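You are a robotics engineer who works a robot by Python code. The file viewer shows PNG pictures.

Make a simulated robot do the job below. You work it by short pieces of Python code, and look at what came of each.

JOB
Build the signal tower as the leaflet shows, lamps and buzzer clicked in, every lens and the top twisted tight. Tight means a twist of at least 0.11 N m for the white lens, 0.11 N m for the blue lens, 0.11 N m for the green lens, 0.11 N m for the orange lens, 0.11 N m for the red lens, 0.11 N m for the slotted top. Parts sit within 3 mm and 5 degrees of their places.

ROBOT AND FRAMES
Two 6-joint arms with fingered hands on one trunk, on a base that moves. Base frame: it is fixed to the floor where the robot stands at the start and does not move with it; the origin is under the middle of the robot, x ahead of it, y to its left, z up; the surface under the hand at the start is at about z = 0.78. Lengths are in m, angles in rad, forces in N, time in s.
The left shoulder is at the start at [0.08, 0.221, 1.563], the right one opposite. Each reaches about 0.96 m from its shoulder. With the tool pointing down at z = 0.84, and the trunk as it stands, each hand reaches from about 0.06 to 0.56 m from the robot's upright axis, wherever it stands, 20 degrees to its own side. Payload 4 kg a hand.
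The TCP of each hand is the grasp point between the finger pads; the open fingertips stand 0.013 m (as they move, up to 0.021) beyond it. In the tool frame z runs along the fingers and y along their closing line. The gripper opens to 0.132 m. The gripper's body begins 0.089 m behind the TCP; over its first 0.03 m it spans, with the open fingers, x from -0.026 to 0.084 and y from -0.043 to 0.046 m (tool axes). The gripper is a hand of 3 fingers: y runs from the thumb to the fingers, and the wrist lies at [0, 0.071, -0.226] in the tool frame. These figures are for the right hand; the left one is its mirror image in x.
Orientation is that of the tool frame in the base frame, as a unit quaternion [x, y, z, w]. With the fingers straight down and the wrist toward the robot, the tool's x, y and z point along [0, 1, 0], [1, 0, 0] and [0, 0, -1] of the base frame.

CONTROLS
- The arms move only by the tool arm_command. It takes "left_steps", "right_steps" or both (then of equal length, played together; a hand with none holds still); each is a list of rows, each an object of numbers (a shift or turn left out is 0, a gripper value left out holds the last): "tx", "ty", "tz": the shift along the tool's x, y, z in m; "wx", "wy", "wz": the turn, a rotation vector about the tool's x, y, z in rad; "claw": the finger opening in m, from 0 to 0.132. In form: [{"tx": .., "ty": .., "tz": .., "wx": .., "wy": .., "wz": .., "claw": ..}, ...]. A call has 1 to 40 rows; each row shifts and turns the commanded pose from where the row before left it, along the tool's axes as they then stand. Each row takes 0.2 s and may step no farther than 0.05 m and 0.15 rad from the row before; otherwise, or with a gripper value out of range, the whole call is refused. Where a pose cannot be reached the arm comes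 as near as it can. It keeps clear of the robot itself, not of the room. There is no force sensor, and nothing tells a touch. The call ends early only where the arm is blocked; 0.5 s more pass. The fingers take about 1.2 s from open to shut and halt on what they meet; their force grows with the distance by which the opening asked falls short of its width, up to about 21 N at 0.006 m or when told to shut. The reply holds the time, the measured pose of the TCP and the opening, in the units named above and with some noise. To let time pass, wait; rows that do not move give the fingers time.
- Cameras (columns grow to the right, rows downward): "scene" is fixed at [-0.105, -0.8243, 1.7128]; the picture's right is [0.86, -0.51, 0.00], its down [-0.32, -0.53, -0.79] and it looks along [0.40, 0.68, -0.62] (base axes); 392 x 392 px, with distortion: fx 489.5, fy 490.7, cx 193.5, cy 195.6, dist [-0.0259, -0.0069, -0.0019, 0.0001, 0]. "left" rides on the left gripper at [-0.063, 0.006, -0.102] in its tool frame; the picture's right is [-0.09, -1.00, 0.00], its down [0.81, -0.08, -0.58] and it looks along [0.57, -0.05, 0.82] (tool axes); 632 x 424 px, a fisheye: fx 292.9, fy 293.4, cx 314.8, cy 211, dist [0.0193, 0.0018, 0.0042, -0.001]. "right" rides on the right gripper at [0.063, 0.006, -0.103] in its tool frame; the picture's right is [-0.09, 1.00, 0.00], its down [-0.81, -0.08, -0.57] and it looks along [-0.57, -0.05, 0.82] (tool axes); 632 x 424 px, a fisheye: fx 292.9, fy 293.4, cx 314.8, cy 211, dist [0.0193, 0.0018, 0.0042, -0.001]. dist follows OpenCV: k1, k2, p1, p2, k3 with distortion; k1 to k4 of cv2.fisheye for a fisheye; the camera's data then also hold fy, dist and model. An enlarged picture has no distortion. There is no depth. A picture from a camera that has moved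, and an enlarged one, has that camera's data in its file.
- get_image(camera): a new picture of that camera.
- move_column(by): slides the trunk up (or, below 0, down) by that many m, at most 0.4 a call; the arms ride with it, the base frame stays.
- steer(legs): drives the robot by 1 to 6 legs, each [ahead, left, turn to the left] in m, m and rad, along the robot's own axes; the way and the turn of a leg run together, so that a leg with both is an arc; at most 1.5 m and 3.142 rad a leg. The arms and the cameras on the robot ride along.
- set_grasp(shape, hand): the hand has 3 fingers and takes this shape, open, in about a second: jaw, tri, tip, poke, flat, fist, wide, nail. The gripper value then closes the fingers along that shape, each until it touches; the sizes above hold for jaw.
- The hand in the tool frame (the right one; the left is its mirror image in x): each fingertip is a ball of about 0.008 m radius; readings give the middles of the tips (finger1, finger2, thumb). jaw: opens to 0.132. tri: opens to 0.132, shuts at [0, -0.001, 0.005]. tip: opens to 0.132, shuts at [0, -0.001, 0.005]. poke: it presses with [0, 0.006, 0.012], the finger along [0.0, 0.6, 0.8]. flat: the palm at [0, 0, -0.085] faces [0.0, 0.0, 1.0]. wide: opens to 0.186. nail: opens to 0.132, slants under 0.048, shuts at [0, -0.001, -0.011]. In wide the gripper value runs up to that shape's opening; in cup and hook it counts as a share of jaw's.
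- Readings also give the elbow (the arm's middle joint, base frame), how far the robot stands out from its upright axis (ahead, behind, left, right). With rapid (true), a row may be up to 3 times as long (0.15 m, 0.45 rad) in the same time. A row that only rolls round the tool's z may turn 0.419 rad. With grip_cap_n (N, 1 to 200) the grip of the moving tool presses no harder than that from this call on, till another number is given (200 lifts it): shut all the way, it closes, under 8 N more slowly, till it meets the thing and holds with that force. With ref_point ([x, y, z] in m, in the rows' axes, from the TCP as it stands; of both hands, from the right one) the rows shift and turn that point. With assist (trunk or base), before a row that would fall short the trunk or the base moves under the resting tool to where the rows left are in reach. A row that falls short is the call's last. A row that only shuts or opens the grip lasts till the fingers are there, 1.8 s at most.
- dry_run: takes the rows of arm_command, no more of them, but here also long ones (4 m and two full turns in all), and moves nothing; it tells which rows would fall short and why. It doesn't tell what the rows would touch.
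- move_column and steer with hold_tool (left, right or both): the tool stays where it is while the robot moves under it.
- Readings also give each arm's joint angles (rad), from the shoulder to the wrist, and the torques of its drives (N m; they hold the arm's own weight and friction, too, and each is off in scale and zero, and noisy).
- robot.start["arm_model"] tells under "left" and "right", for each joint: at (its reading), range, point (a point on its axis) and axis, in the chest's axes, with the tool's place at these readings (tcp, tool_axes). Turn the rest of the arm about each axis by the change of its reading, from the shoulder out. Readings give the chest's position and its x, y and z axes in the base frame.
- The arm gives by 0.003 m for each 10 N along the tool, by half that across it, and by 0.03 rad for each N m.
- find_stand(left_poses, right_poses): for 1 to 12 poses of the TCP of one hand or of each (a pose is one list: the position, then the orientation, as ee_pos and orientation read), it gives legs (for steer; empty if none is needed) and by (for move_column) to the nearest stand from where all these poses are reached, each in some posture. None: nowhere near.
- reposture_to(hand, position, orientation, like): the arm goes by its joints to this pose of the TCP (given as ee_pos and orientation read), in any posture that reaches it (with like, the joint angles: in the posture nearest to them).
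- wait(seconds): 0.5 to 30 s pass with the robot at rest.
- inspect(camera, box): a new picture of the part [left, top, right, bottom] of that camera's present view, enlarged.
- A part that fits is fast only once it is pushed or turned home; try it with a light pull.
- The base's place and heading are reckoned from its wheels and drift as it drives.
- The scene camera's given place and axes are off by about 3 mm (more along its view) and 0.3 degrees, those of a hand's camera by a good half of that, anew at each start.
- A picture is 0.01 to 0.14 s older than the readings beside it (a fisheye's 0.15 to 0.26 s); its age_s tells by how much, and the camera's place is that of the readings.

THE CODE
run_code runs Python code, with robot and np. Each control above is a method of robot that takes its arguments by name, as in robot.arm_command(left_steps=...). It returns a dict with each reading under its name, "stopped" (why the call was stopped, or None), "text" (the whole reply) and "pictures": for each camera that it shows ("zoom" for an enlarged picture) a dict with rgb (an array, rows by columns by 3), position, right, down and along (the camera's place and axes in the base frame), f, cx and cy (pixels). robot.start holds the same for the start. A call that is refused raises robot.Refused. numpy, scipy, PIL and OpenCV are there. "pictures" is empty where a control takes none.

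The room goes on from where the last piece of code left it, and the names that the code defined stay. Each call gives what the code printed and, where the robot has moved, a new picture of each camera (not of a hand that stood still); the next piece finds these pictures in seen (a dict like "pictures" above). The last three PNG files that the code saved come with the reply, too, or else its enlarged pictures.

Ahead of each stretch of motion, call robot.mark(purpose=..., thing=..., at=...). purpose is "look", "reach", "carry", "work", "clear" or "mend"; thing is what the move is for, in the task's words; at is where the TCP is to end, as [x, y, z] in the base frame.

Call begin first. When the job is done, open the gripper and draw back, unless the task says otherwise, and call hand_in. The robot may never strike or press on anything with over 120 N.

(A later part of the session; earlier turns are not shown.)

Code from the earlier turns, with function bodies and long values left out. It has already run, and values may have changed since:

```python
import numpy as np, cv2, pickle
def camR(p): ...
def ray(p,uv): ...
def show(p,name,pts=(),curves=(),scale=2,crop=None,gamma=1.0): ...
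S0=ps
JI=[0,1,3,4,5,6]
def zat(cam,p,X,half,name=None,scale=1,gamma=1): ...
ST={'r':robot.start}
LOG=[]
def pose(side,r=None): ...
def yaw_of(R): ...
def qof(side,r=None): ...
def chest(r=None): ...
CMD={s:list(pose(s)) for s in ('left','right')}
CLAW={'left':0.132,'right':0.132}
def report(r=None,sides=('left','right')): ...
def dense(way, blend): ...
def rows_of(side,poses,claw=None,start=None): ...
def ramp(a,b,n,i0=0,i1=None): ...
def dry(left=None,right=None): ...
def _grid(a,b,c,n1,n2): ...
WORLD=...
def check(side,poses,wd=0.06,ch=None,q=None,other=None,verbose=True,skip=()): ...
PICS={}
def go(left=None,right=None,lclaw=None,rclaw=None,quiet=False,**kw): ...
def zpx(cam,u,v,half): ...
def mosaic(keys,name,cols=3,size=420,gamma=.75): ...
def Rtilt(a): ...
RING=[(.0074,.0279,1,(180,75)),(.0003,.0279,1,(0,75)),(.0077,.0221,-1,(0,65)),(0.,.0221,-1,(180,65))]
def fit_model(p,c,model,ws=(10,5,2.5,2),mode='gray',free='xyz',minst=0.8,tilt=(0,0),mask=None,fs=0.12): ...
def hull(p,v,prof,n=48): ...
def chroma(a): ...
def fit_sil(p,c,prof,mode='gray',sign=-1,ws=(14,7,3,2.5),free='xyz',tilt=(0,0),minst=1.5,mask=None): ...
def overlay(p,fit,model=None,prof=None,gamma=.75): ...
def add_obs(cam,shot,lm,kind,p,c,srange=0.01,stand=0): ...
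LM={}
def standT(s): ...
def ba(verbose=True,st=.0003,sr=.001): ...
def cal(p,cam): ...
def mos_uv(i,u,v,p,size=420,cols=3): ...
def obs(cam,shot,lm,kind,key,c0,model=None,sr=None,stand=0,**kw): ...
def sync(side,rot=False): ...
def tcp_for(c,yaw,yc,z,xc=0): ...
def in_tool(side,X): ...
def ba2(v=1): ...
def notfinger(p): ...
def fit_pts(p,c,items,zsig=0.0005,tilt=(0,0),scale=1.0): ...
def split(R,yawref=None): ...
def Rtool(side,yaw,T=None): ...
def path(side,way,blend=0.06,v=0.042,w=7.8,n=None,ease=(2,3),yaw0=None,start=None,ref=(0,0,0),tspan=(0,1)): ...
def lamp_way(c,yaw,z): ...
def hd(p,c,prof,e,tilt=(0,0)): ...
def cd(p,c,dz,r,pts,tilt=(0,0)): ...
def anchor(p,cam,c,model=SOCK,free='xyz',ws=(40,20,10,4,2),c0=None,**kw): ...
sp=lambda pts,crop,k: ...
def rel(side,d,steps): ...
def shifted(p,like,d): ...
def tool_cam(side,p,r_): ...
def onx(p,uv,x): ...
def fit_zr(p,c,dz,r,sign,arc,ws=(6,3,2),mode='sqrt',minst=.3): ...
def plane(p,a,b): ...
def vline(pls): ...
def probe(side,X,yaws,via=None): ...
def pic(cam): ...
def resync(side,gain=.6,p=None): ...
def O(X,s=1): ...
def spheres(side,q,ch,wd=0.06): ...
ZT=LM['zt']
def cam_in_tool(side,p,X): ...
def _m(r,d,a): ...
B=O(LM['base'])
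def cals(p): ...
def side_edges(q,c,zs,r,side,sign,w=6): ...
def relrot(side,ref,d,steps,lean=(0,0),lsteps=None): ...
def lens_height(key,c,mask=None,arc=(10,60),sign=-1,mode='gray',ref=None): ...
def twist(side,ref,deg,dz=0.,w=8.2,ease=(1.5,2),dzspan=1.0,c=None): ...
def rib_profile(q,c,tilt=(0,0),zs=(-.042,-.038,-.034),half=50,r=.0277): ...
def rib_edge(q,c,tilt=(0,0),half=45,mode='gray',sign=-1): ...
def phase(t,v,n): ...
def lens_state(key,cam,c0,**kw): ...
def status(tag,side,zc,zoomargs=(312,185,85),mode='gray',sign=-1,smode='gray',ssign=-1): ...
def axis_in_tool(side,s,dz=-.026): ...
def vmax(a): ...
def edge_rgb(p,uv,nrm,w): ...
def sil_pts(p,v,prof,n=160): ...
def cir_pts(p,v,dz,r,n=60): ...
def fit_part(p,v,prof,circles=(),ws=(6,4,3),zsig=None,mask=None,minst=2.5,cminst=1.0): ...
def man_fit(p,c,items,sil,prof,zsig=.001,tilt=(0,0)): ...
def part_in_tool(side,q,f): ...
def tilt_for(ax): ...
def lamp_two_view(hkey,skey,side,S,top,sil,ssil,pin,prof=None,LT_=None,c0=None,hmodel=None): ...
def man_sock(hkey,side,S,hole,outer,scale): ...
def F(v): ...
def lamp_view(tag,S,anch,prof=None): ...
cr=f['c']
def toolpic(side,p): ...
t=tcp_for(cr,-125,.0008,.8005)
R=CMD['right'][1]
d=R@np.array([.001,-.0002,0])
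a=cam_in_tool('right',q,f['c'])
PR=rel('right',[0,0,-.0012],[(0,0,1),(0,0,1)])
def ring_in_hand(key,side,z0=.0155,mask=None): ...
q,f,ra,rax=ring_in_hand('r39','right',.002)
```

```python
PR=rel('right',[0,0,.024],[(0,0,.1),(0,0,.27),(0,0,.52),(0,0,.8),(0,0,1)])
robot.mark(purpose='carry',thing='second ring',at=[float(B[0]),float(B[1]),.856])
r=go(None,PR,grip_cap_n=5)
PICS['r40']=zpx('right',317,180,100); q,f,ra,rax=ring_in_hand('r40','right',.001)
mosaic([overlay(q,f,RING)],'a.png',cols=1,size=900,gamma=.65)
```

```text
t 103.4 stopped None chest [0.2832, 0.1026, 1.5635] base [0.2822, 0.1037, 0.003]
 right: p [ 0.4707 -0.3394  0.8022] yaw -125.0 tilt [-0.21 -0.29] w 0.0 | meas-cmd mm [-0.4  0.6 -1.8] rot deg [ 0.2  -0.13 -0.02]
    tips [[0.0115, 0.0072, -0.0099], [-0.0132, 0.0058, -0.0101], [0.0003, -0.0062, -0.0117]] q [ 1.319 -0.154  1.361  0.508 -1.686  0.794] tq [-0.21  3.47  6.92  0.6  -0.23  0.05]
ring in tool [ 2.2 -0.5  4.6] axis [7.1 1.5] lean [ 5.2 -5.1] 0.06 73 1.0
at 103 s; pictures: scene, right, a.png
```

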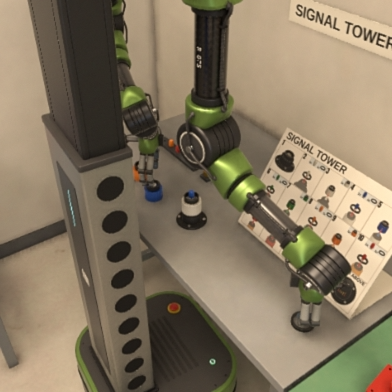

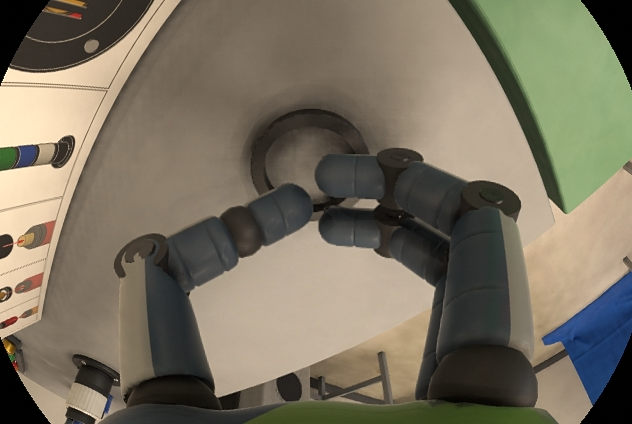

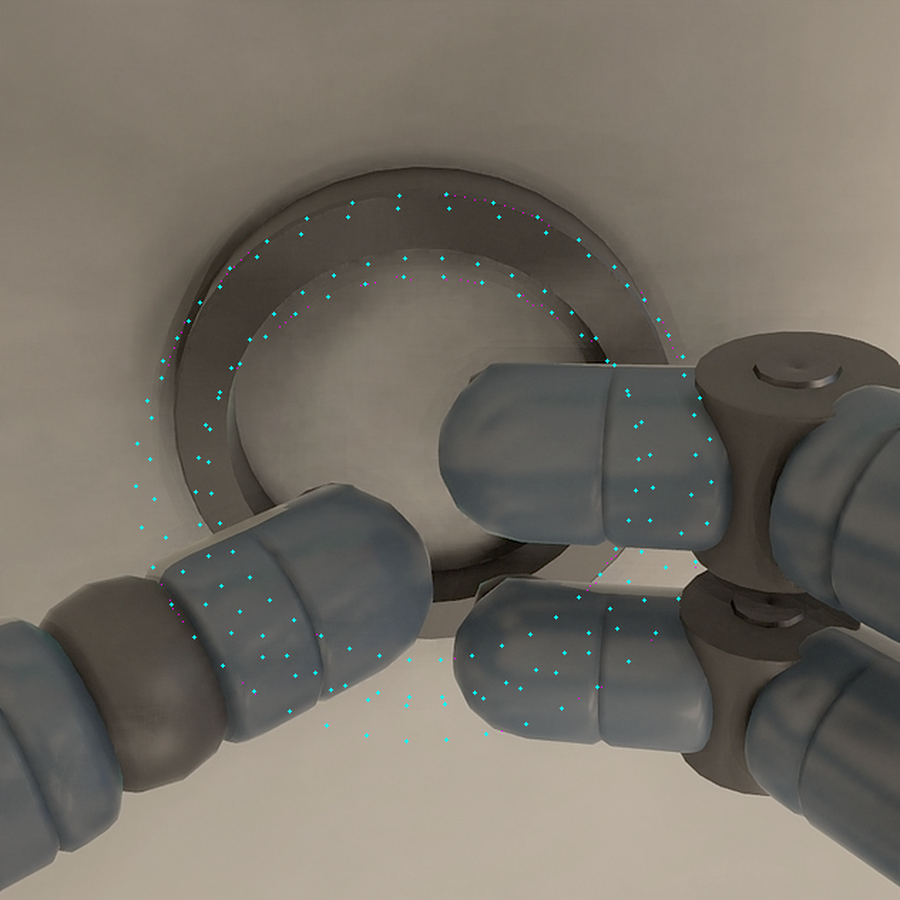

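```python
import os,glob
fs=sorted(glob.glob('/workdir/runs/start0/lib*.py'))
import inspect as _i
print(open(fs[5]).read()[:0])
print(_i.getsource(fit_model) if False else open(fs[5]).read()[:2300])
for k in ['RING','SOCK','LENS','LAMP','LT','B','SZ','ZT','REFP','REFL','REFR','NAT','SOFF','TOP','W3','STAND','CAL','TILT','CLAW']:
    print(k,globals().get(k))
print({k:(np.round(v,4) if k!='shots' else None) for k,v in LM.items()})
print(WORLD['tower'],WORLD['cyl']); print(list(PICS)[-40:])
report()
```

```text
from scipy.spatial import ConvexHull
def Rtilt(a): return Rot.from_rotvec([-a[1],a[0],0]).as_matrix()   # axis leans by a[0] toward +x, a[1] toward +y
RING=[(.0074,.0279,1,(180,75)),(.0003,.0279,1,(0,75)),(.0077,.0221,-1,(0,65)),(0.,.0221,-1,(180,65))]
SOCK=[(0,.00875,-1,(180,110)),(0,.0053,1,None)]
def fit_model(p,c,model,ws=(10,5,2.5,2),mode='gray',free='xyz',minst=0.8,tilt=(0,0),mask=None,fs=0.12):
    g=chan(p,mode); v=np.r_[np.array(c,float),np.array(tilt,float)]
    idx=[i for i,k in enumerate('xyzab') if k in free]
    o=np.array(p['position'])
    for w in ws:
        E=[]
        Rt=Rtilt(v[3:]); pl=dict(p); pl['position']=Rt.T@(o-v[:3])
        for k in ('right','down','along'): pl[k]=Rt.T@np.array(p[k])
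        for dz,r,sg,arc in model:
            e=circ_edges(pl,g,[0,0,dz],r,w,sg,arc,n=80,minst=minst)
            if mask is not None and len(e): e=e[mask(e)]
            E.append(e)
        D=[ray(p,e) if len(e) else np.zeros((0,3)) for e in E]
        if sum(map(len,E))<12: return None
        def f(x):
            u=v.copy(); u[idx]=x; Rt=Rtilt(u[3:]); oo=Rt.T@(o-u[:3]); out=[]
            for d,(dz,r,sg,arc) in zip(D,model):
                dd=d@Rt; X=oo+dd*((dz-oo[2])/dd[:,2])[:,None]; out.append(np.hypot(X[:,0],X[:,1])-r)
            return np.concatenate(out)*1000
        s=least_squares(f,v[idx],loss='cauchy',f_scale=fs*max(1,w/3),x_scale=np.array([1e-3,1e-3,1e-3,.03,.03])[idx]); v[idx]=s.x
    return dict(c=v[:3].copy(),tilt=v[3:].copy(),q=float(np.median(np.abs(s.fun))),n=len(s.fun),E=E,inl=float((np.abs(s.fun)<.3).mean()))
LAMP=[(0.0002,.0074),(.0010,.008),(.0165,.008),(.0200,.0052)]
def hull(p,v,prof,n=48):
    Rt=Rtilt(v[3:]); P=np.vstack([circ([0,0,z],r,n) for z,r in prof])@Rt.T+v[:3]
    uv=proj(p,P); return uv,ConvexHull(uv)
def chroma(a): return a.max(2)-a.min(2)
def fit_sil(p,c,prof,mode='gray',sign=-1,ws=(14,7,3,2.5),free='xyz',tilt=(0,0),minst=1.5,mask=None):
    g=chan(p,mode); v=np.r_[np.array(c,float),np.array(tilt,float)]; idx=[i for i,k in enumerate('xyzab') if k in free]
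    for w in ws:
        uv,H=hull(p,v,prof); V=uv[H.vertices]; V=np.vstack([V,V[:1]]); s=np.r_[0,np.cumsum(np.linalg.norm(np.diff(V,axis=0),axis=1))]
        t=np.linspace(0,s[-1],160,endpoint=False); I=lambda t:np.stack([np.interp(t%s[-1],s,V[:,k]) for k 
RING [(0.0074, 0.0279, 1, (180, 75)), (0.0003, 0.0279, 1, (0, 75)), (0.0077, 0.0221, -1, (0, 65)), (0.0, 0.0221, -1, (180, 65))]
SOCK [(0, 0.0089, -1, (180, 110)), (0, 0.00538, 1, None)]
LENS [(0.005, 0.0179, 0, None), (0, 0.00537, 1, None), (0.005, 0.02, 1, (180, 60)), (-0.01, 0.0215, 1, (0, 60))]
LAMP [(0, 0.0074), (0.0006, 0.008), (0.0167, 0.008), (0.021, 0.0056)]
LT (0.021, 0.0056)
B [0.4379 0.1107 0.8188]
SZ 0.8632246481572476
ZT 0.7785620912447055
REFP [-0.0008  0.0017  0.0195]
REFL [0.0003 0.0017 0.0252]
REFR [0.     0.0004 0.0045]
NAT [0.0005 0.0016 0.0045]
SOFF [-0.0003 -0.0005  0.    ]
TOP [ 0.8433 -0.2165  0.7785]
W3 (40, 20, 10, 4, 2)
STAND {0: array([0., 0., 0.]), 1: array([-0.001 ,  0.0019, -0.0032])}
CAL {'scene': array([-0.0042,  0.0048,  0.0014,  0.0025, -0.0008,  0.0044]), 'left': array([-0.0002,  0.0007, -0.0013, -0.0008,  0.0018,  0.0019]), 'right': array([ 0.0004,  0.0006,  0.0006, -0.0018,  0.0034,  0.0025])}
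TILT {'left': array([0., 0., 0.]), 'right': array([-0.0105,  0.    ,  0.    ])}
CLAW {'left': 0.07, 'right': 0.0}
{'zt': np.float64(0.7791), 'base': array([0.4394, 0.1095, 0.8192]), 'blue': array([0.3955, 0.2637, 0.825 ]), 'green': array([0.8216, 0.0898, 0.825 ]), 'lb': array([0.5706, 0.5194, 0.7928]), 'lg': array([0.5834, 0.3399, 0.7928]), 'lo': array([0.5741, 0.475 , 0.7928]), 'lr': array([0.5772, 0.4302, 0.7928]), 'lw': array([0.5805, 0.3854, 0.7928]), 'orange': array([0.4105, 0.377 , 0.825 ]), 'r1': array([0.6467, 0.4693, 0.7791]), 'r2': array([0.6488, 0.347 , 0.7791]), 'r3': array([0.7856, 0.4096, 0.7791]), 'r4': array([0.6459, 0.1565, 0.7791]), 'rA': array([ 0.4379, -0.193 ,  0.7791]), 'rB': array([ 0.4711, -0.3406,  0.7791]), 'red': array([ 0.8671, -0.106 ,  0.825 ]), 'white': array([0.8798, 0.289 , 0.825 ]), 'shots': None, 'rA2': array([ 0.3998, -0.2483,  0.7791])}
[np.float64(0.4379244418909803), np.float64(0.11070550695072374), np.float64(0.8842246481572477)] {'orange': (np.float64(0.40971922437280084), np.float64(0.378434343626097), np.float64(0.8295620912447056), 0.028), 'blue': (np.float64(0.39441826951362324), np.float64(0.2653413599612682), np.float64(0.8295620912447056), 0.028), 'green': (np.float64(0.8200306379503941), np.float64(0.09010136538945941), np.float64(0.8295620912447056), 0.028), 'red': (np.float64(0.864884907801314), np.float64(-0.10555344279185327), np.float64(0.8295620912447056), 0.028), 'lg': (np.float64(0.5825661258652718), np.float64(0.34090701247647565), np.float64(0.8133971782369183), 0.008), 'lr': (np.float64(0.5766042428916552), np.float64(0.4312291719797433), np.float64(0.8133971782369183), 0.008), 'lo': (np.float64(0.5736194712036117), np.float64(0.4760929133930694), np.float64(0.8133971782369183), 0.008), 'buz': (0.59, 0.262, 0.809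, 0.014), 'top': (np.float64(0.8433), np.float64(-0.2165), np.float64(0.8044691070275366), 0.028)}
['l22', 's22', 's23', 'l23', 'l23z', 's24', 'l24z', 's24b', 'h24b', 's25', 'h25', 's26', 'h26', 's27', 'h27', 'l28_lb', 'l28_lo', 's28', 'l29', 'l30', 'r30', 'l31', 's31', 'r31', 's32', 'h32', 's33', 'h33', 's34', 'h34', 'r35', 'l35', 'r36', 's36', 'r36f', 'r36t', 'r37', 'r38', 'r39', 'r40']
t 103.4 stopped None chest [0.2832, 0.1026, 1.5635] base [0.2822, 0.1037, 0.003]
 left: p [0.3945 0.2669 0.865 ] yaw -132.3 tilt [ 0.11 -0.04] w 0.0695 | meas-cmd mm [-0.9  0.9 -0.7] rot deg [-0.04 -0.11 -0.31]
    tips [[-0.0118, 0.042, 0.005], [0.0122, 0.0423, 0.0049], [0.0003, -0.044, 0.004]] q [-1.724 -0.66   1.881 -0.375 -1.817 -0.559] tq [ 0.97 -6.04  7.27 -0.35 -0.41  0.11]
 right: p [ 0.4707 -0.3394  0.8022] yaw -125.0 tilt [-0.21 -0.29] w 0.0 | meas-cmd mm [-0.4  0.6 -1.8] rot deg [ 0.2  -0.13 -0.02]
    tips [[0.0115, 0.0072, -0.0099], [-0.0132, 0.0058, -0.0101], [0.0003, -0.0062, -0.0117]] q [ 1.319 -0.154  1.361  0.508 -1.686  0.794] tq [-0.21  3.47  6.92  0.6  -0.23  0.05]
at 103 s; pictures: none, as the robot has not moved
```

```python
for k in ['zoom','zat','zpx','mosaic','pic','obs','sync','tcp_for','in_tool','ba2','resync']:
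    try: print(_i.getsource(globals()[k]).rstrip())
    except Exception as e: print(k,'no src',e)
print(robot.start['text'][:3000])
PICS['r41']=pic('right'); PICS['s41']=pic('scene'); PICS['l41']=pic('left')
show(PICS['r41'],'a.png',scale=1.6,gamma=.75); show(PICS['s41'],'b.png',scale=2.4,gamma=.75); show(PICS['l41'],'c.png',scale=1.3,gamma=.75)
```

```text
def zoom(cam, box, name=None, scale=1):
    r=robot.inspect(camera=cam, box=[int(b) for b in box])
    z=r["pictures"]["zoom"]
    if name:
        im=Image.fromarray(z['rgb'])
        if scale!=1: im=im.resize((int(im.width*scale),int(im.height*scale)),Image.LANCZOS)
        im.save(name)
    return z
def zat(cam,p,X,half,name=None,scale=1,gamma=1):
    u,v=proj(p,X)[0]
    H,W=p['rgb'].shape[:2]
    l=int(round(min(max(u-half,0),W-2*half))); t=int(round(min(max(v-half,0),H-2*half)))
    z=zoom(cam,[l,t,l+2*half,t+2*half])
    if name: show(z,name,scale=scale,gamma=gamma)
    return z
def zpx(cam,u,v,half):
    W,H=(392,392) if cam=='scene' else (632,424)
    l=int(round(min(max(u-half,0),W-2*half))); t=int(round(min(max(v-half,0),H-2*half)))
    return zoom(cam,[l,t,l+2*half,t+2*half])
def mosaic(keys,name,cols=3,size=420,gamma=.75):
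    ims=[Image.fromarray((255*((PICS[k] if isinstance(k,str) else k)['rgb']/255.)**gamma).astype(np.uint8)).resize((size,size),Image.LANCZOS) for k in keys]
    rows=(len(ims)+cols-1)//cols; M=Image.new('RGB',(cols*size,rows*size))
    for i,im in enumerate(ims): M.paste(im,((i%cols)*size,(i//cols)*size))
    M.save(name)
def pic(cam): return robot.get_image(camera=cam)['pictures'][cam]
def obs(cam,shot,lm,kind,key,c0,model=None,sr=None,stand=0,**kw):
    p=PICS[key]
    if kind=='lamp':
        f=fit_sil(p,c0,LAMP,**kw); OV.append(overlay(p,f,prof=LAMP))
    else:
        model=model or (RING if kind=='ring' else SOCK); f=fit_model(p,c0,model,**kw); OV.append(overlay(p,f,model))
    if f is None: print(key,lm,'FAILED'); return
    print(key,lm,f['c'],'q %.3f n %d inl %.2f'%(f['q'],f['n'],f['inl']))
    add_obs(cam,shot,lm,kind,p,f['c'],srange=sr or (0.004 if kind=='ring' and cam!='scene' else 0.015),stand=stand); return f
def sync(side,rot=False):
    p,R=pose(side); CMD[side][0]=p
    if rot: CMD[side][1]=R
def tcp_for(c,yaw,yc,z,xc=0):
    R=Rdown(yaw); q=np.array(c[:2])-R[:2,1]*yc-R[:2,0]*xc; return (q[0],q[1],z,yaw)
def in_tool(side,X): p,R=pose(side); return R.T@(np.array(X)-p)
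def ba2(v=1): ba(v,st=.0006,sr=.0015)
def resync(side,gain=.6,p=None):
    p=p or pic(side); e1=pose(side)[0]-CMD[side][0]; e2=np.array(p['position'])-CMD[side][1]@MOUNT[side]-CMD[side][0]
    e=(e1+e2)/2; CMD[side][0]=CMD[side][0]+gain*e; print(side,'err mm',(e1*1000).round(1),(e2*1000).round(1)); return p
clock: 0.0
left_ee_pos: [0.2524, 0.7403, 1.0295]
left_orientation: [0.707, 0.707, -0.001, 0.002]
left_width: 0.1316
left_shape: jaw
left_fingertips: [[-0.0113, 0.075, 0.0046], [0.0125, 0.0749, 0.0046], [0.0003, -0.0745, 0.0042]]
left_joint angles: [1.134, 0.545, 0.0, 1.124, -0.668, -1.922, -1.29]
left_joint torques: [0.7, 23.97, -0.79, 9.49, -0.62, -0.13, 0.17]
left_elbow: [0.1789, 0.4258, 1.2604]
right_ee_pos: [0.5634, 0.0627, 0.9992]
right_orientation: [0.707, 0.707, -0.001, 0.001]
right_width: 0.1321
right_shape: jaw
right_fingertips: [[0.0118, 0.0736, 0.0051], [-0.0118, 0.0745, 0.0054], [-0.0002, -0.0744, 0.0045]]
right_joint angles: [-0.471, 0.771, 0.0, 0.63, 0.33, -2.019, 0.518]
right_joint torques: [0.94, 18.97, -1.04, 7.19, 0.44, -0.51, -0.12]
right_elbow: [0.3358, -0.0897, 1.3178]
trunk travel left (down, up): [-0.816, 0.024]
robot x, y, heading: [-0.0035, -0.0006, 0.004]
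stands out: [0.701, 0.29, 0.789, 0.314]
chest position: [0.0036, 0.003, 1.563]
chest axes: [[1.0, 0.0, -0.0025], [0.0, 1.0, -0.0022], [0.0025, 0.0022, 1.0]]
at 103 s; pictures: a.png, b.png, c.png
```

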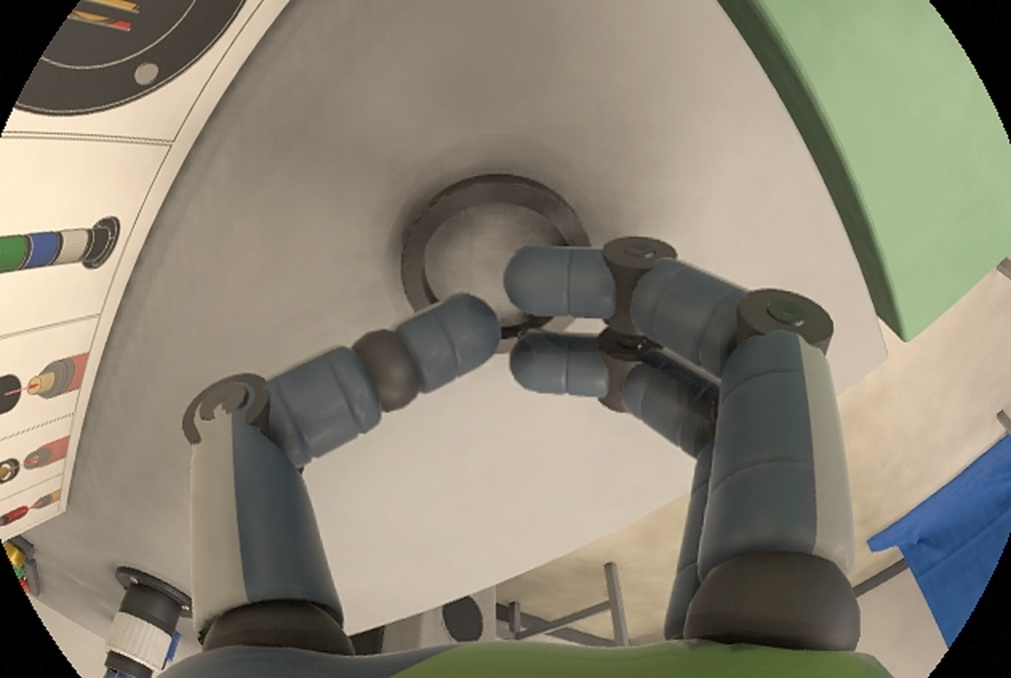

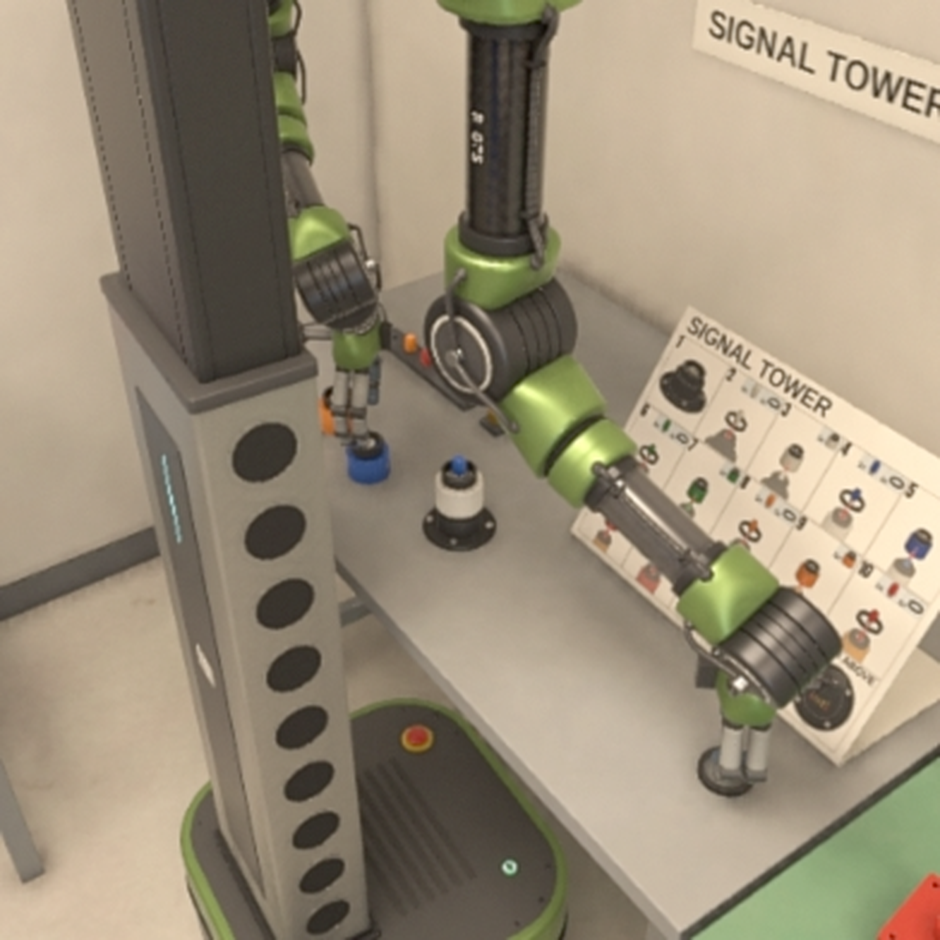

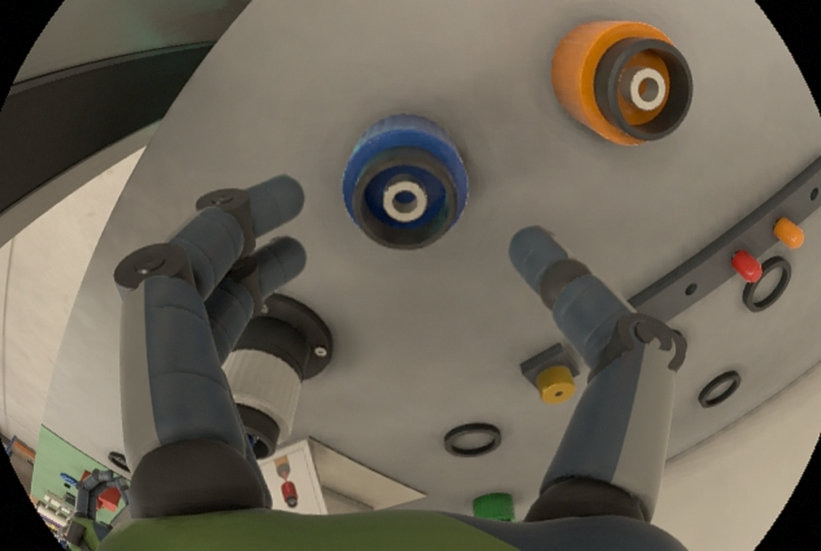

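```python
for i,r in list(enumerate(LOG))[-22:]:
    p,R=pose('right',r)
    print(i,r['clock'],r['right_shape'],p.round(4),'yaw %.0f'%yaw_of(R),'tx %.2f'%np.degrees(split(R)[1][0]),'w',r['right_width'],np.round(np.array(r['right_fingertips'])*1000,1).tolist(),np.array(r['right_joint torques'])[JI][[1,2,4]])
for k in ['r35','r36','r36f','r36t','r37','r38','r39','r40']: print(k,PICS[k]['rgb'].shape,PICS[k].get('model'),np.round(PICS[k]['position'],4))
mosaic(['r36','r36f','r36t','r37','r38','r39'],'a.png',cols=3,size=480)
```

```text
19 53.7 jaw [ 0.4744 -0.3377  0.8594] yaw -125 tx 0.18 w 0.0657 [[12.6, 41.3, 4.5], [-11.5, 41.4, 5.5], [0.1, -41.7, 4.4]] [ 3.21  7.48 -0.42]
20 55.2 jaw [ 0.4745 -0.3377  0.8594] yaw -125 tx 0.18 w 0.0657 [[12.6, 41.3, 4.5], [-11.5, 41.4, 5.5], [0.1, -41.7, 4.4]] [ 2.63  8.11 -0.38]
21 59.0 jaw [ 0.474  -0.3377  0.8595] yaw -125 tx 0.18 w 0.0657 [[12.6, 41.3, 4.5], [-11.5, 41.4, 5.5], [0.1, -41.7, 4.4]] [ 3.29  7.01 -0.41]
22 60.4 jaw [ 0.4741 -0.3378  0.8595] yaw -125 tx 0.18 w 0.0657 [[12.6, 41.3, 4.5], [-11.5, 41.4, 5.5], [0.1, -41.7, 4.4]] [ 2.79  7.04 -0.41]
23 62.5 jaw [ 0.4742 -0.3375  0.8596] yaw -125 tx 0.18 w 0.0657 [[12.6, 41.3, 4.5], [-11.5, 41.4, 5.5], [0.1, -41.7, 4.4]] [ 2.96  7.8  -0.45]
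24 65.1 jaw [ 0.4741 -0.3372  0.8598] yaw -125 tx 0.18 w 0.0657 [[12.6, 41.3, 4.5], [-11.5, 41.4, 5.5], [0.1, -41.7, 4.4]] [ 2.73  7.41 -0.39]
25 68.7 jaw [ 0.474  -0.3377  0.8595] yaw -125 tx 0.18 w 0.0657 [[12.6, 41.3, 4.5], [-11.5, 41.4, 5.5], [0.1, -41.7, 4.4]] [ 3.3   8.19 -0.39]
26 72.5 jaw [ 0.4738 -0.3378  0.8595] yaw -125 tx 0.18 w 0.0657 [[12.6, 41.3, 4.5], [-11.5, 41.4, 5.5], [0.1, -41.7, 4.4]] [ 2.15  8.16 -0.43]
27 79.0 jaw [ 0.4742 -0.3373  0.8597] yaw -125 tx 0.18 w 0.0657 [[12.6, 41.3, 4.5], [-11.5, 41.4, 5.5], [0.1, -41.7, 4.4]] [ 3.04  7.61 -0.38]
28 80.6 jaw [ 0.4742 -0.3373  0.8597] yaw -125 tx 0.18 w 0.0657 [[12.6, 41.3, 4.5], [-11.5, 41.4, 5.5], [0.1, -41.7, 4.4]] [ 2.59  8.02 -0.29]
29 82.4 jaw [ 0.4692 -0.338   0.7943] yaw -125 tx -0.36 w 0.0657 [[12.6, 41.3, 4.5], [-12.2, 40.7, 4.8], [0.1, -41.7, 4.4]] [ 3.06  6.23 -0.16]
30 87.5 jaw [ 0.4705 -0.3393  0.7941] yaw -125 tx -0.51 w 0.0494 [[11.4, 30.0, 5.2], [-11.8, 30.4, 5.2], [-0.1, -33.7, 3.8]] [ 2.27  5.89 -0.21]
31 89.0 jaw [ 0.4705 -0.3393  0.7941] yaw -125 tx -0.51 w 0.0494 [[11.4, 30.0, 5.2], [-11.8, 30.4, 5.2], [-0.1, -33.7, 3.8]] [ 2.76  5.22 -0.25]
32 90.3 jaw [ 0.4705 -0.3393  0.7941] yaw -125 tx -0.47 w 0.0494 [[11.4, 30.0, 5.2], [-11.8, 30.4, 5.2], [-0.1, -33.7, 3.8]] [ 2.3   5.16 -0.34]
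33 91.7 jaw [ 0.4705 -0.3393  0.7941] yaw -125 tx -0.51 w 0.0494 [[11.4, 30.0, 5.2], [-11.8, 30.4, 5.2], [-0.1, -33.7, 3.8]] [ 2.73  5.28 -0.25]
34 94.5 jaw [ 0.47   -0.339   0.8194] yaw -125 tx -0.40 w 0.0051 [[11.6, 9.9, 5.1], [-12.1, 7.8, 5.0], [0.0, -13.1, 3.9]] [ 3.61  7.32 -0.39]
35 95.4 nail [ 0.47   -0.3391  0.8195] yaw -125 tx -0.40 w 0.1299 [[12.1, 67.2, 8.1], [-12.0, 67.0, 8.4], [0.1, -70.2, 5.4]] [ 3.19  7.18 -0.38]
36 96.8 nail [ 0.4701 -0.3376  0.8071] yaw -125 tx -0.40 w 0.0663 [[12.5, 41.4, 1.4], [-11.8, 40.6, 1.9], [-0.5, -40.7, 0.4]] [ 3.65  7.41 -0.35]
37 98.0 nail [ 0.472  -0.3381  0.8002] yaw -125 tx -0.40 w 0.0538 [[11.8, 35.1, -6.0], [-11.7, 34.8, -6.7], [0.5, -36.1, -7.1]] [ 4.87  6.33 -0.32]
38 99.5 nail [ 0.4705 -0.3403  0.7823] yaw -125 tx -0.40 w 0.0535 [[12.1, 34.9, -7.2], [-11.7, 34.8, -6.7], [0.5, -36.1, -7.1]] [ 3.27  6.59 -0.29]
39 100.9 nail [ 0.4715 -0.3406  0.7809] yaw -125 tx -0.36 w 0.0495 [[11.6, 31.8, -10.0], [-11.4, 31.9, -11.0], [0.7, -32.4, -11.4]] [ 3.39  6.5  -0.26]
40 103.4 nail [ 0.4707 -0.3394  0.8022] yaw -125 tx -0.36 w 0.0 [[11.5, 7.2, -9.9], [-13.2, 5.8, -10.1], [0.3, -6.2, -11.7]] [ 3.47  6.92 -0.23]
r35 (632, 632, 3) None [ 0.5159 -0.3798  0.9209]
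r36 (632, 632, 3) None [ 0.5177 -0.3801  0.9104]
r36f (632, 632, 3) None [ 0.5177 -0.3801  0.9104]
r36t (632, 632, 3) None [ 0.5177 -0.3801  0.9104]
r37 (632, 632, 3) None [ 0.5183 -0.3787  0.9026]
r38 (632, 632, 3) None [ 0.5197 -0.3799  0.884 ]
r39 (632, 632, 3) None [ 0.5197 -0.3797  0.8835]
r40 (632, 632, 3) None [ 0.5177 -0.3804  0.9057]
at 103 s; pictures: a.png
```

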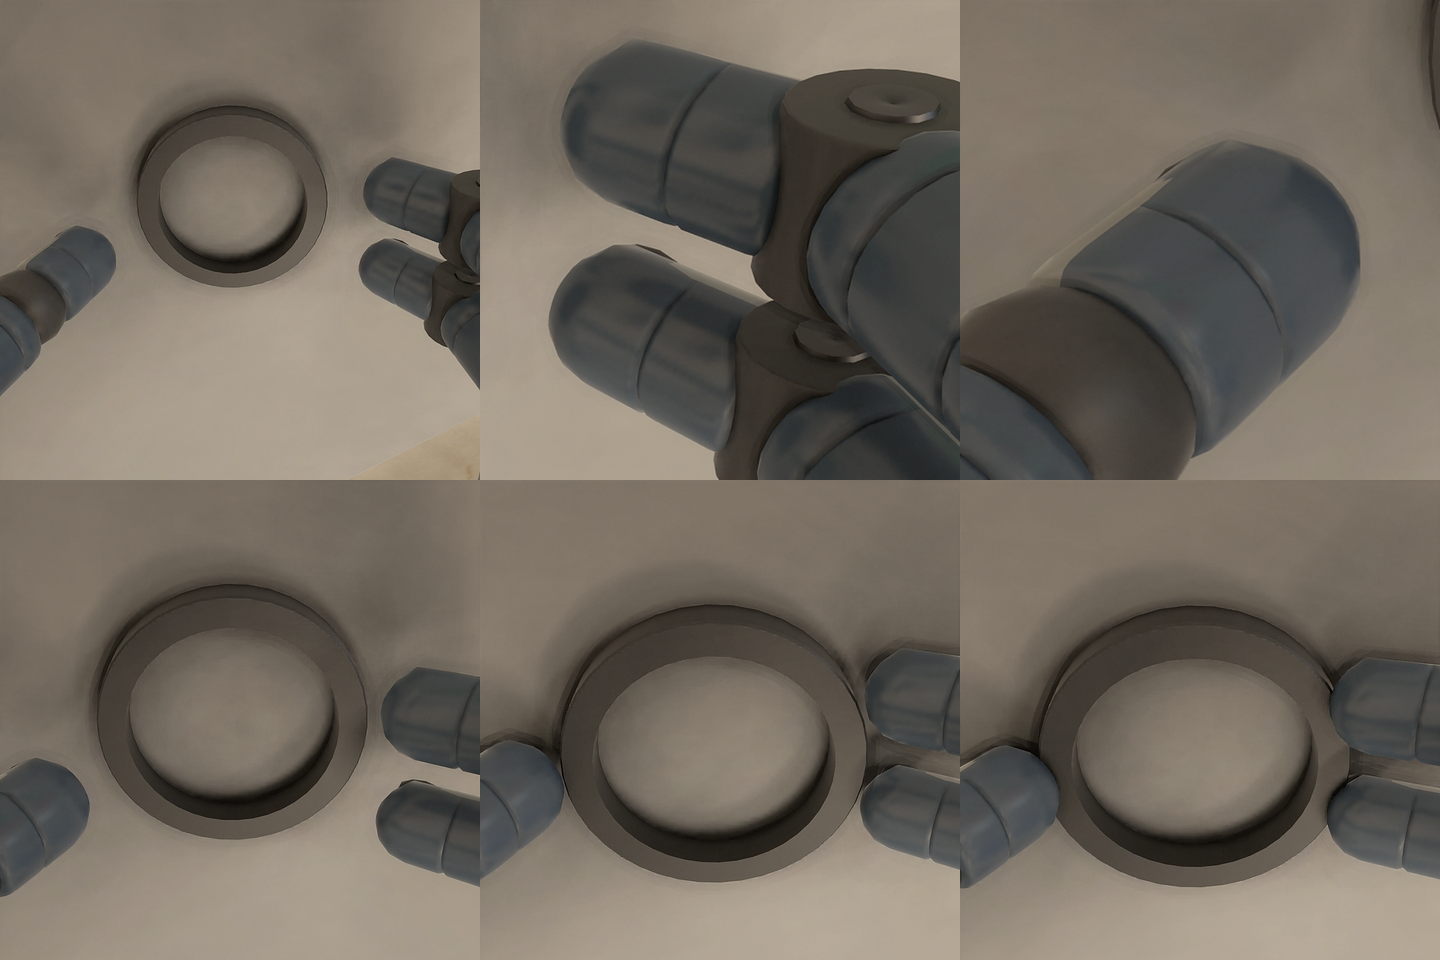

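```python
for i,r in list(enumerate(LOG))[:30]:
    p,R=pose('left',r); T=np.array(r['left_fingertips'])*1000
    print(i,r['clock'],'L',p.round(4),'yaw %.0f'%yaw_of(R),'tx %.2f'%np.degrees(split(R)[1][0]),'w',r['left_width'],'dy %.1f'%(T[:2,1].mean()-T[2,1]),end=' || ')
    p,R=pose('right',r); T=np.array(r['right_fingertips'])*1000
    print('R',p.round(4),'yaw %.0f'%yaw_of(R),'tx %.2f'%np.degrees(split(R)[1][0]),'w',r['right_width'],'dy %.1f'%(T[:2,1].mean()-T[2,1]),T.round(1).tolist() if i<19 else '')
PICS['s41z']=zat('scene',S0,[.471,-.34,.812],32); PICS['r41f']=zpx('right',365,185,60); PICS['r41t']=zpx('right',270,215,60); PICS['l41f']=zpx('left',195,175,60); PICS['l41t']=zpx('left',430,210,60)
mosaic(['s41z','r41f','r41t','l41f','l41t'],'a.png',cols=3,size=480,gamma=.65)
```

```text
0 1.8 L [0.2698 0.721  1.0261] yaw -8 tx 0.15 w 0.1316 dy 149.4 || R [0.5584 0.058  0.9926] yaw -4 tx 0.16 w 0.1212 dy 136.8 [[12.1, 68.7, 5.7], [-11.4, 67.8, 5.4], [0.1, -68.6, 3.9]]
1 7.2 L [0.581  0.3895 0.8745] yaw -140 tx 0.10 w 0.0398 dy 57.2 || R [ 0.4396 -0.1924  0.8611] yaw -115 tx -0.11 w 0.0765 dy 93.0 [[12.0, 45.9, 6.0], [-11.9, 45.8, 6.2], [0.1, -47.2, 4.1]]
2 9.8 L [0.5828 0.3862 0.8124] yaw -140 tx 0.15 w 0.0398 dy 57.2 || R [ 0.4401 -0.1898  0.7988] yaw -115 tx -2.12 w 0.0766 dy 94.0 [[12.0, 47.4, 4.6], [-11.8, 46.3, 5.4], [0.1, -47.2, 4.1]]
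3 12.4 L [0.583  0.3849 0.8109] yaw -140 tx 0.15 w 0.0069 dy 22.5 || R [ 0.4001 -0.2458  0.8186] yaw -115 tx -0.94 w 0.0767 dy 92.9 [[12.2, 45.2, 6.0], [-11.8, 46.3, 5.4], [0.1, -47.2, 4.1]]
4 16.4 L [0.441  0.1081 0.8655] yaw -170 tx -5.52 w 0.0069 dy 21.5 || R [ 0.4009 -0.2468  0.7941] yaw -115 tx -0.45 w 0.0767 dy 93.3 [[12.0, 45.9, 5.2], [-11.8, 46.3, 5.4], [0.1, -47.2, 4.1]]
5 17.9 L [0.4448 0.1108 0.8456] yaw -170 tx -5.52 w 0.0069 dy 21.5 || R [ 0.4026 -0.2448  0.7937] yaw -115 tx -0.58 w 0.0484 dy 64.2 [[11.9, 27.5, 5.5], [-11.7, 26.8, 5.1], [-0.2, -37.0, 3.0]]
6 19.6 L [0.445  0.1098 0.8366] yaw -170 tx -5.20 w 0.0068 dy 21.0 || R [ 0.4023 -0.2459  0.7952] yaw -115 tx -0.67 w 0.0483 dy 65.4 [[12.0, 28.2, 5.2], [-12.3, 27.0, 4.7], [0.4, -37.8, 4.0]]
7 20.8 L [0.4454 0.1106 0.8404] yaw -170 tx -5.45 w 0.0169 dy 30.5 || R [ 0.4025 -0.2457  0.7952] yaw -115 tx -0.58 w 0.0483 dy 65.4 [[12.0, 28.2, 5.2], [-12.3, 27.0, 4.7], [0.4, -37.8, 4.0]]
8 22.7 L [0.4452 0.1099 0.8367] yaw -170 tx -5.36 w 0.0088 dy 18.6 || R [ 0.4023 -0.2458  0.7952] yaw -115 tx -0.67 w 0.0483 dy 65.4 [[12.0, 28.2, 5.2], [-12.3, 27.0, 4.7], [0.4, -37.8, 4.0]]
9 24.1 L [0.4448 0.1095 0.839 ] yaw -170 tx -5.36 w 0.0071 dy 22.9 || R [ 0.4025 -0.2457  0.7952] yaw -115 tx -0.58 w 0.0483 dy 65.4 [[12.0, 28.2, 5.2], [-12.3, 27.0, 4.7], [0.4, -37.8, 4.0]]
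10 27.5 L [0.6999 0.287  1.0277] yaw -140 tx 0.16 w 0.0732 dy 90.9 || R [ 0.4211 -0.0325  0.8735] yaw -112 tx -1.21 w 0.0 dy 4.5 [[12.3, 0.7, 4.4], [-12.2, 0.4, 4.2], [-0.4, -3.9, 1.7]]
11 29.9 L [0.6978 0.2864 1.0281] yaw -140 tx 0.21 w 0.0732 dy 90.9 || R [ 0.4049 -0.2397  0.795 ] yaw -115 tx -1.31 w 0.0631 dy 80.5 [[11.9, 39.3, 5.1], [-10.8, 39.7, 4.6], [0.6, -41.0, 4.7]]
12 31.5 L [0.6996 0.2856 1.0291] yaw -140 tx 0.21 w 0.0732 dy 90.9 || R [ 0.4056 -0.2397  0.7951] yaw -115 tx -1.19 w 0.049 dy 67.8 [[11.8, 27.2, 5.2], [-12.1, 27.0, 5.9], [-1.3, -40.7, 4.5]]
13 33.2 L [0.6998 0.2851 1.0292] yaw -140 tx 0.16 w 0.0732 dy 90.9 || R [ 0.4039 -0.2406  0.8195] yaw -115 tx -1.66 w 0.0442 dy 60.9 [[12.1, 24.9, 5.4], [-11.9, 25.3, 4.8], [0.1, -35.8, 3.8]]
14 36.8 L [0.6997 0.286  1.0289] yaw -140 tx 0.21 w 0.0732 dy 90.9 || R [0.4397 0.1107 0.8487] yaw -110 tx -7.43 w 0.0446 dy 60.9 [[12.1, 24.9, 5.4], [-11.9, 25.3, 4.8], [0.1, -35.8, 3.8]]
15 38.4 L [0.6999 0.286  1.0289] yaw -140 tx 0.21 w 0.0732 dy 90.9 || R [0.4391 0.1088 0.8284] yaw -110 tx -7.42 w 0.0446 dy 60.9 [[12.1, 24.9, 5.4], [-11.9, 25.3, 4.8], [0.1, -35.8, 3.8]]
16 43.0 L [0.699  0.2865 1.0278] yaw -140 tx 0.16 w 0.0732 dy 90.9 || R [ 0.4726 -0.3376  0.8586] yaw -125 tx 0.11 w 0.0657 dy 83.1 [[12.6, 41.3, 4.5], [-11.5, 41.4, 5.5], [0.1, -41.7, 4.4]]
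17 49.6 L [0.7021 0.2858 1.029 ] yaw -140 tx 0.01 w 0.0732 dy 90.9 || R [ 0.4742 -0.3377  0.8596] yaw -125 tx 0.18 w 0.0657 dy 83.1 [[12.6, 41.3, 4.5], [-11.5, 41.4, 5.5], [0.1, -41.7, 4.4]]
18 52.1 L [0.8805 0.2877 0.8652] yaw -132 tx 0.32 w 0.0701 dy 86.4 || R [ 0.4744 -0.3377  0.8594] yaw -125 tx 0.18 w 0.0657 dy 83.1 [[12.6, 41.3, 4.5], [-11.5, 41.4, 5.5], [0.1, -41.7, 4.4]]
19 53.7 L [0.8795 0.2886 0.8041] yaw -132 tx 0.32 w 0.0701 dy 86.4 || R [ 0.4744 -0.3377  0.8594] yaw -125 tx 0.18 w 0.0657 dy 83.1 
20 55.2 L [0.8799 0.2886 0.804 ] yaw -132 tx 0.32 w 0.0488 dy 66.2 || R [ 0.4745 -0.3377  0.8594] yaw -125 tx 0.18 w 0.0657 dy 83.1 
21 59.0 L [0.4378 0.114  0.856 ] yaw -127 tx 0.25 w 0.0486 dy 64.7 || R [ 0.474  -0.3377  0.8595] yaw -125 tx 0.18 w 0.0657 dy 83.1 
22 60.4 L [0.4384 0.1122 0.8454] yaw -127 tx -0.51 w 0.0486 dy 64.7 || R [ 0.4741 -0.3378  0.8595] yaw -125 tx 0.18 w 0.0657 dy 83.1 
23 62.5 L [0.4405 0.1127 0.8426] yaw -177 tx -0.81 w 0.0486 dy 64.7 || R [ 0.4742 -0.3375  0.8596] yaw -125 tx 0.18 w 0.0657 dy 83.1 
24 65.1 L [0.4419 0.1096 0.8431] yaw 128 tx -0.76 w 0.0486 dy 65.4 || R [ 0.4741 -0.3372  0.8598] yaw -125 tx 0.18 w 0.0657 dy 83.1 
25 68.7 L [0.4386 0.113  0.8417] yaw -137 tx -0.93 w 0.0656 dy 82.9 || R [ 0.474  -0.3377  0.8595] yaw -125 tx 0.18 w 0.0657 dy 83.1 
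26 72.5 L [0.44   0.1102 0.8404] yaw 154 tx -0.79 w 0.0486 dy 65.0 || R [ 0.4738 -0.3378  0.8595] yaw -125 tx 0.18 w 0.0657 dy 83.1 
27 79.0 L [0.5669 0.525  0.8546] yaw -30 tx -5.60 w 0.0358 dy 52.7 || R [ 0.4742 -0.3373  0.8597] yaw -125 tx 0.18 w 0.0657 dy 83.1 
28 80.6 L [0.5693 0.522  0.8132] yaw -30 tx -5.66 w 0.0358 dy 52.7 || R [ 0.4742 -0.3373  0.8597] yaw -125 tx 0.18 w 0.0657 dy 83.1 
29 82.4 L [0.569  0.5224 0.814 ] yaw -30 tx -5.76 w 0.0077 dy 20.8 || R [ 0.4692 -0.338   0.7943] yaw -125 tx -0.36 w 0.0657 dy 82.7
at 103 s; pictures: a.png
```

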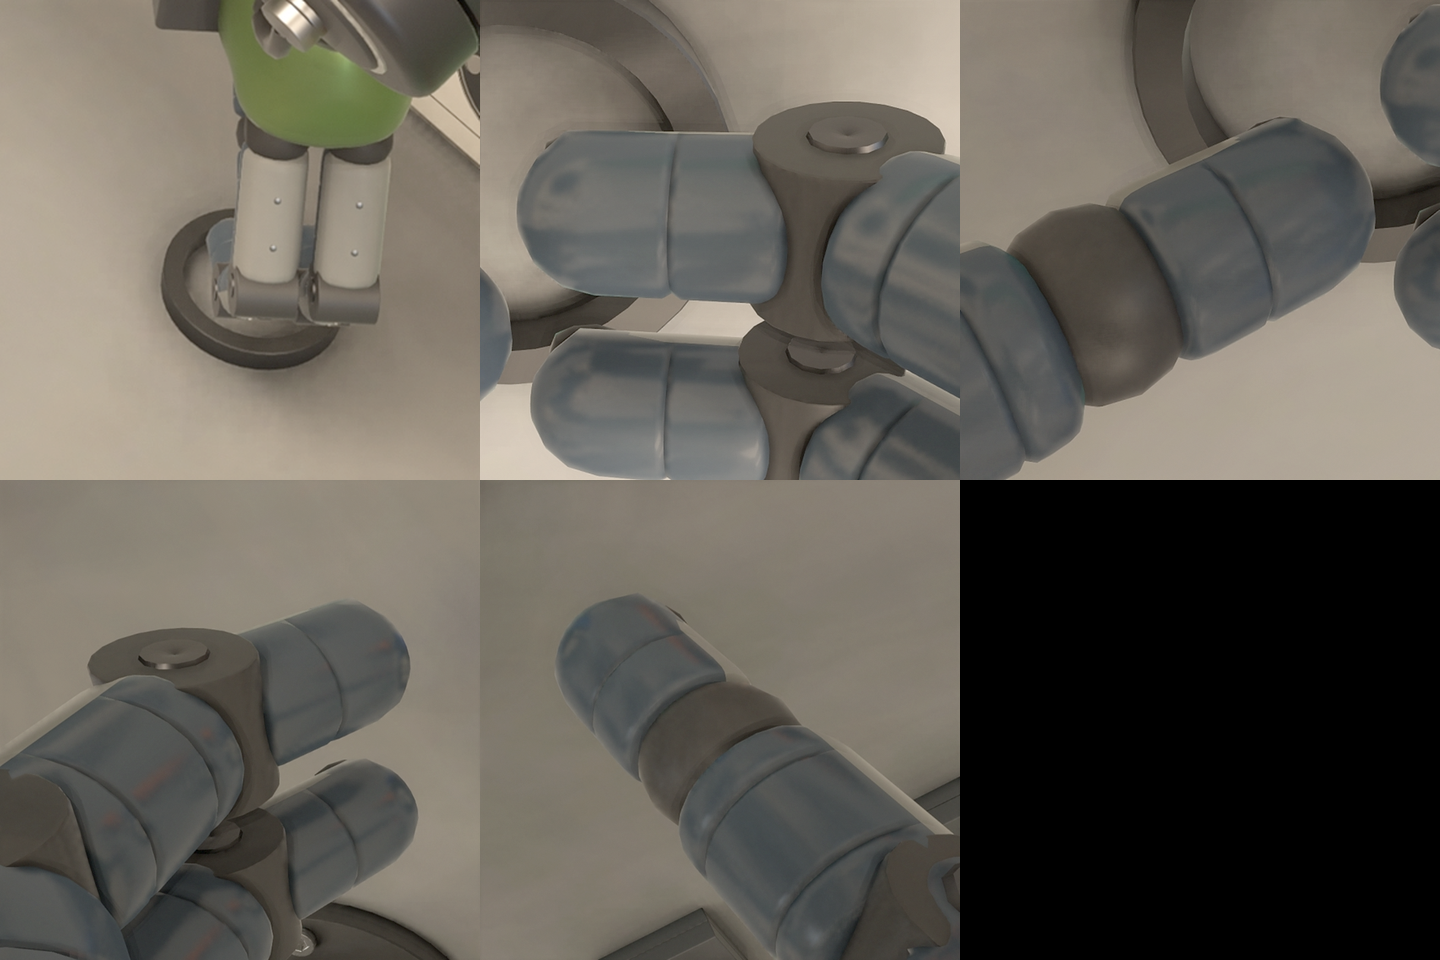

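```python
def mpx(i,u,v,size=480,cols=3,full=632): return (np.array([u-(i%cols)*size,v-(i//cols)*size])+.5)*full/size-.5
def slant(key,side,i,x,edges,rr):
    q=toolpic(side,PICS[key]) if False else None
    p=PICS[key]; 
    # zoomed picture: its axes relative to the full picture's
    return p
def ztool(side,z,full):
    qf=toolpic(side,full); A=camR(qf)@camR(full).T; q=dict(z); q['position']=qf['position']
    for k in ('right','down','along'): q[k]=A@np.array(z[k])
    return q
print(PICS['r41f']['along'],PICS['r41']['along'],PICS['r41f']['cx'],PICS['r41f']['f'])
def axis_from(q,x,pairs,i):
    P=[]
    for a,b in pairs:
        d=ray(q,mpx(i,*a))[0]+ray(q,mpx(i,*b))[0]; o=q['position']; P.append(o+d*(x-o[0])/d[0])
        da=np.arccos(ray(q,mpx(i,*a))[0]@ray(q,mpx(i,*b))[0]); print('  pt',(P[-1]*1000).round(1),'r %.1f'%(np.linalg.norm(P[-1]-o)*np.sin(da/2)*1000))
    d=P[0]-P[-1]; print(' slant from vertical %.1f'%np.degrees(np.arctan2(abs(d[1]),d[2])))
q=ztool('right',PICS['r41f'],PICS['r41']); print('nail shut f1'); axis_from(q,.0115,[((600,132),(600,293)),((670,132),(670,297)),((750,134),(750,302))],1)
q=ztool('right',PICS['r41t'],PICS['r41']); print('nail shut th'); axis_from(q,.0003,[((1255,132),(1332,282)),((1195,168),(1275,315)),((1120,205),(1195,358))],2)
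q=ztool('left',PICS['l41f'],PICS['l41']); print('jaw f1'); axis_from(q,-.0118,[((325,606),(380,712)),((288,620),(340,738)),((242,638),(295,760))],3)
q=ztool('left',PICS['l41t'],PICS['l41']); print('jaw th'); axis_from(q,.0003,[((665,608),(572,700)),((688,630),(596,735)),((725,675),(636,778))],4)
```

```text
[-0.4434  0.3684 -0.8171] [-0.4434  0.3684 -0.8171] 49.2 1436.2
nail shut f1
  pt [11.5  9.7 -9.4] r 7.7
  pt [ 11.5  16.3 -10.9] r 7.7
  pt [ 11.5  23.4 -12.9] r 7.7
 slant from vertical 75.7
nail shut th
  pt [  0.3  -8.1 -10.4] r 8.4
  pt [  0.3 -13.5 -15.6] r 8.1
  pt [  0.3 -20.2 -21. ] r 7.9
 slant from vertical 49.0
jaw f1
  pt [-11.8  42.    7.6] r 7.2
  pt [-11.8  44.8   0.9] r 7.5
  pt [-11.8  48.1  -5.3] r 7.4
 slant from vertical 25.3
jaw th
  pt [  0.3 -43.9   8.3] r 8.5
  pt [  0.3 -45.    1.4] r 8.7
  pt [  0.3 -47.   -8.2] r 8.0
 slant from vertical 10.6
at 103 s; pictures: none, as the robot has not moved
```

```python
robot.mark(purpose='mend',thing='ring',at=[.471,-.340,.818])
r=go(right=rel('right',[0,0,.015],[.55,1]),quiet=True)
r=robot.set_grasp(shape='jaw',hand='right'); ST['r']=r; LOG.append(r); CLAW['right']=.132; report(r,['right'])
p=resync('right',.5)
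PICS['r42']=zat('right',p,[.471,-.340,ZT+.004],95)
q=cal(PICS['r42'],'right'); f=fit_model(q,[.471,-.340,ZT],RING,free='xyz',ws=(40,20,10,4,2))
print(f['c'],f['q'],f['n'],f['inl'],'in tool',(cam_in_tool('right',q,f['c'])*1000).round(2))
mosaic([overlay(q,f,RING)],'a.png',cols=1,size=632)
```

```text
t 105.2 stopped None chest [0.2832, 0.103, 1.5625] base [0.2822, 0.1037, 0.003]
 right: p [ 0.4718 -0.3382  0.818 ] yaw -125.0 tilt [-0.21 -0.29] w 0.1302 | meas-cmd mm [ 0.7  1.8 -1. ] rot deg [ 0.2  -0.13 -0.02]
    tips [[0.012, 0.0708, 0.0065], [-0.0125, 0.0702, 0.0082], [-0.0004, -0.0727, 0.0049]] q [ 1.318 -0.175  1.431  0.511 -1.728  0.82 ] tq [ 0.76  3.65  7.23  0.57 -0.32 -0.05]
right err mm [ 0.7  1.8 -1. ] [-0.8  0.6  0.2]
[ 0.4703 -0.3388  0.7802] 0.06364901475755524 241 0.9875518672199171 in tool [-0.01 -0.11 39.2 ]
at 105 s; pictures: scene, right, a.png
```

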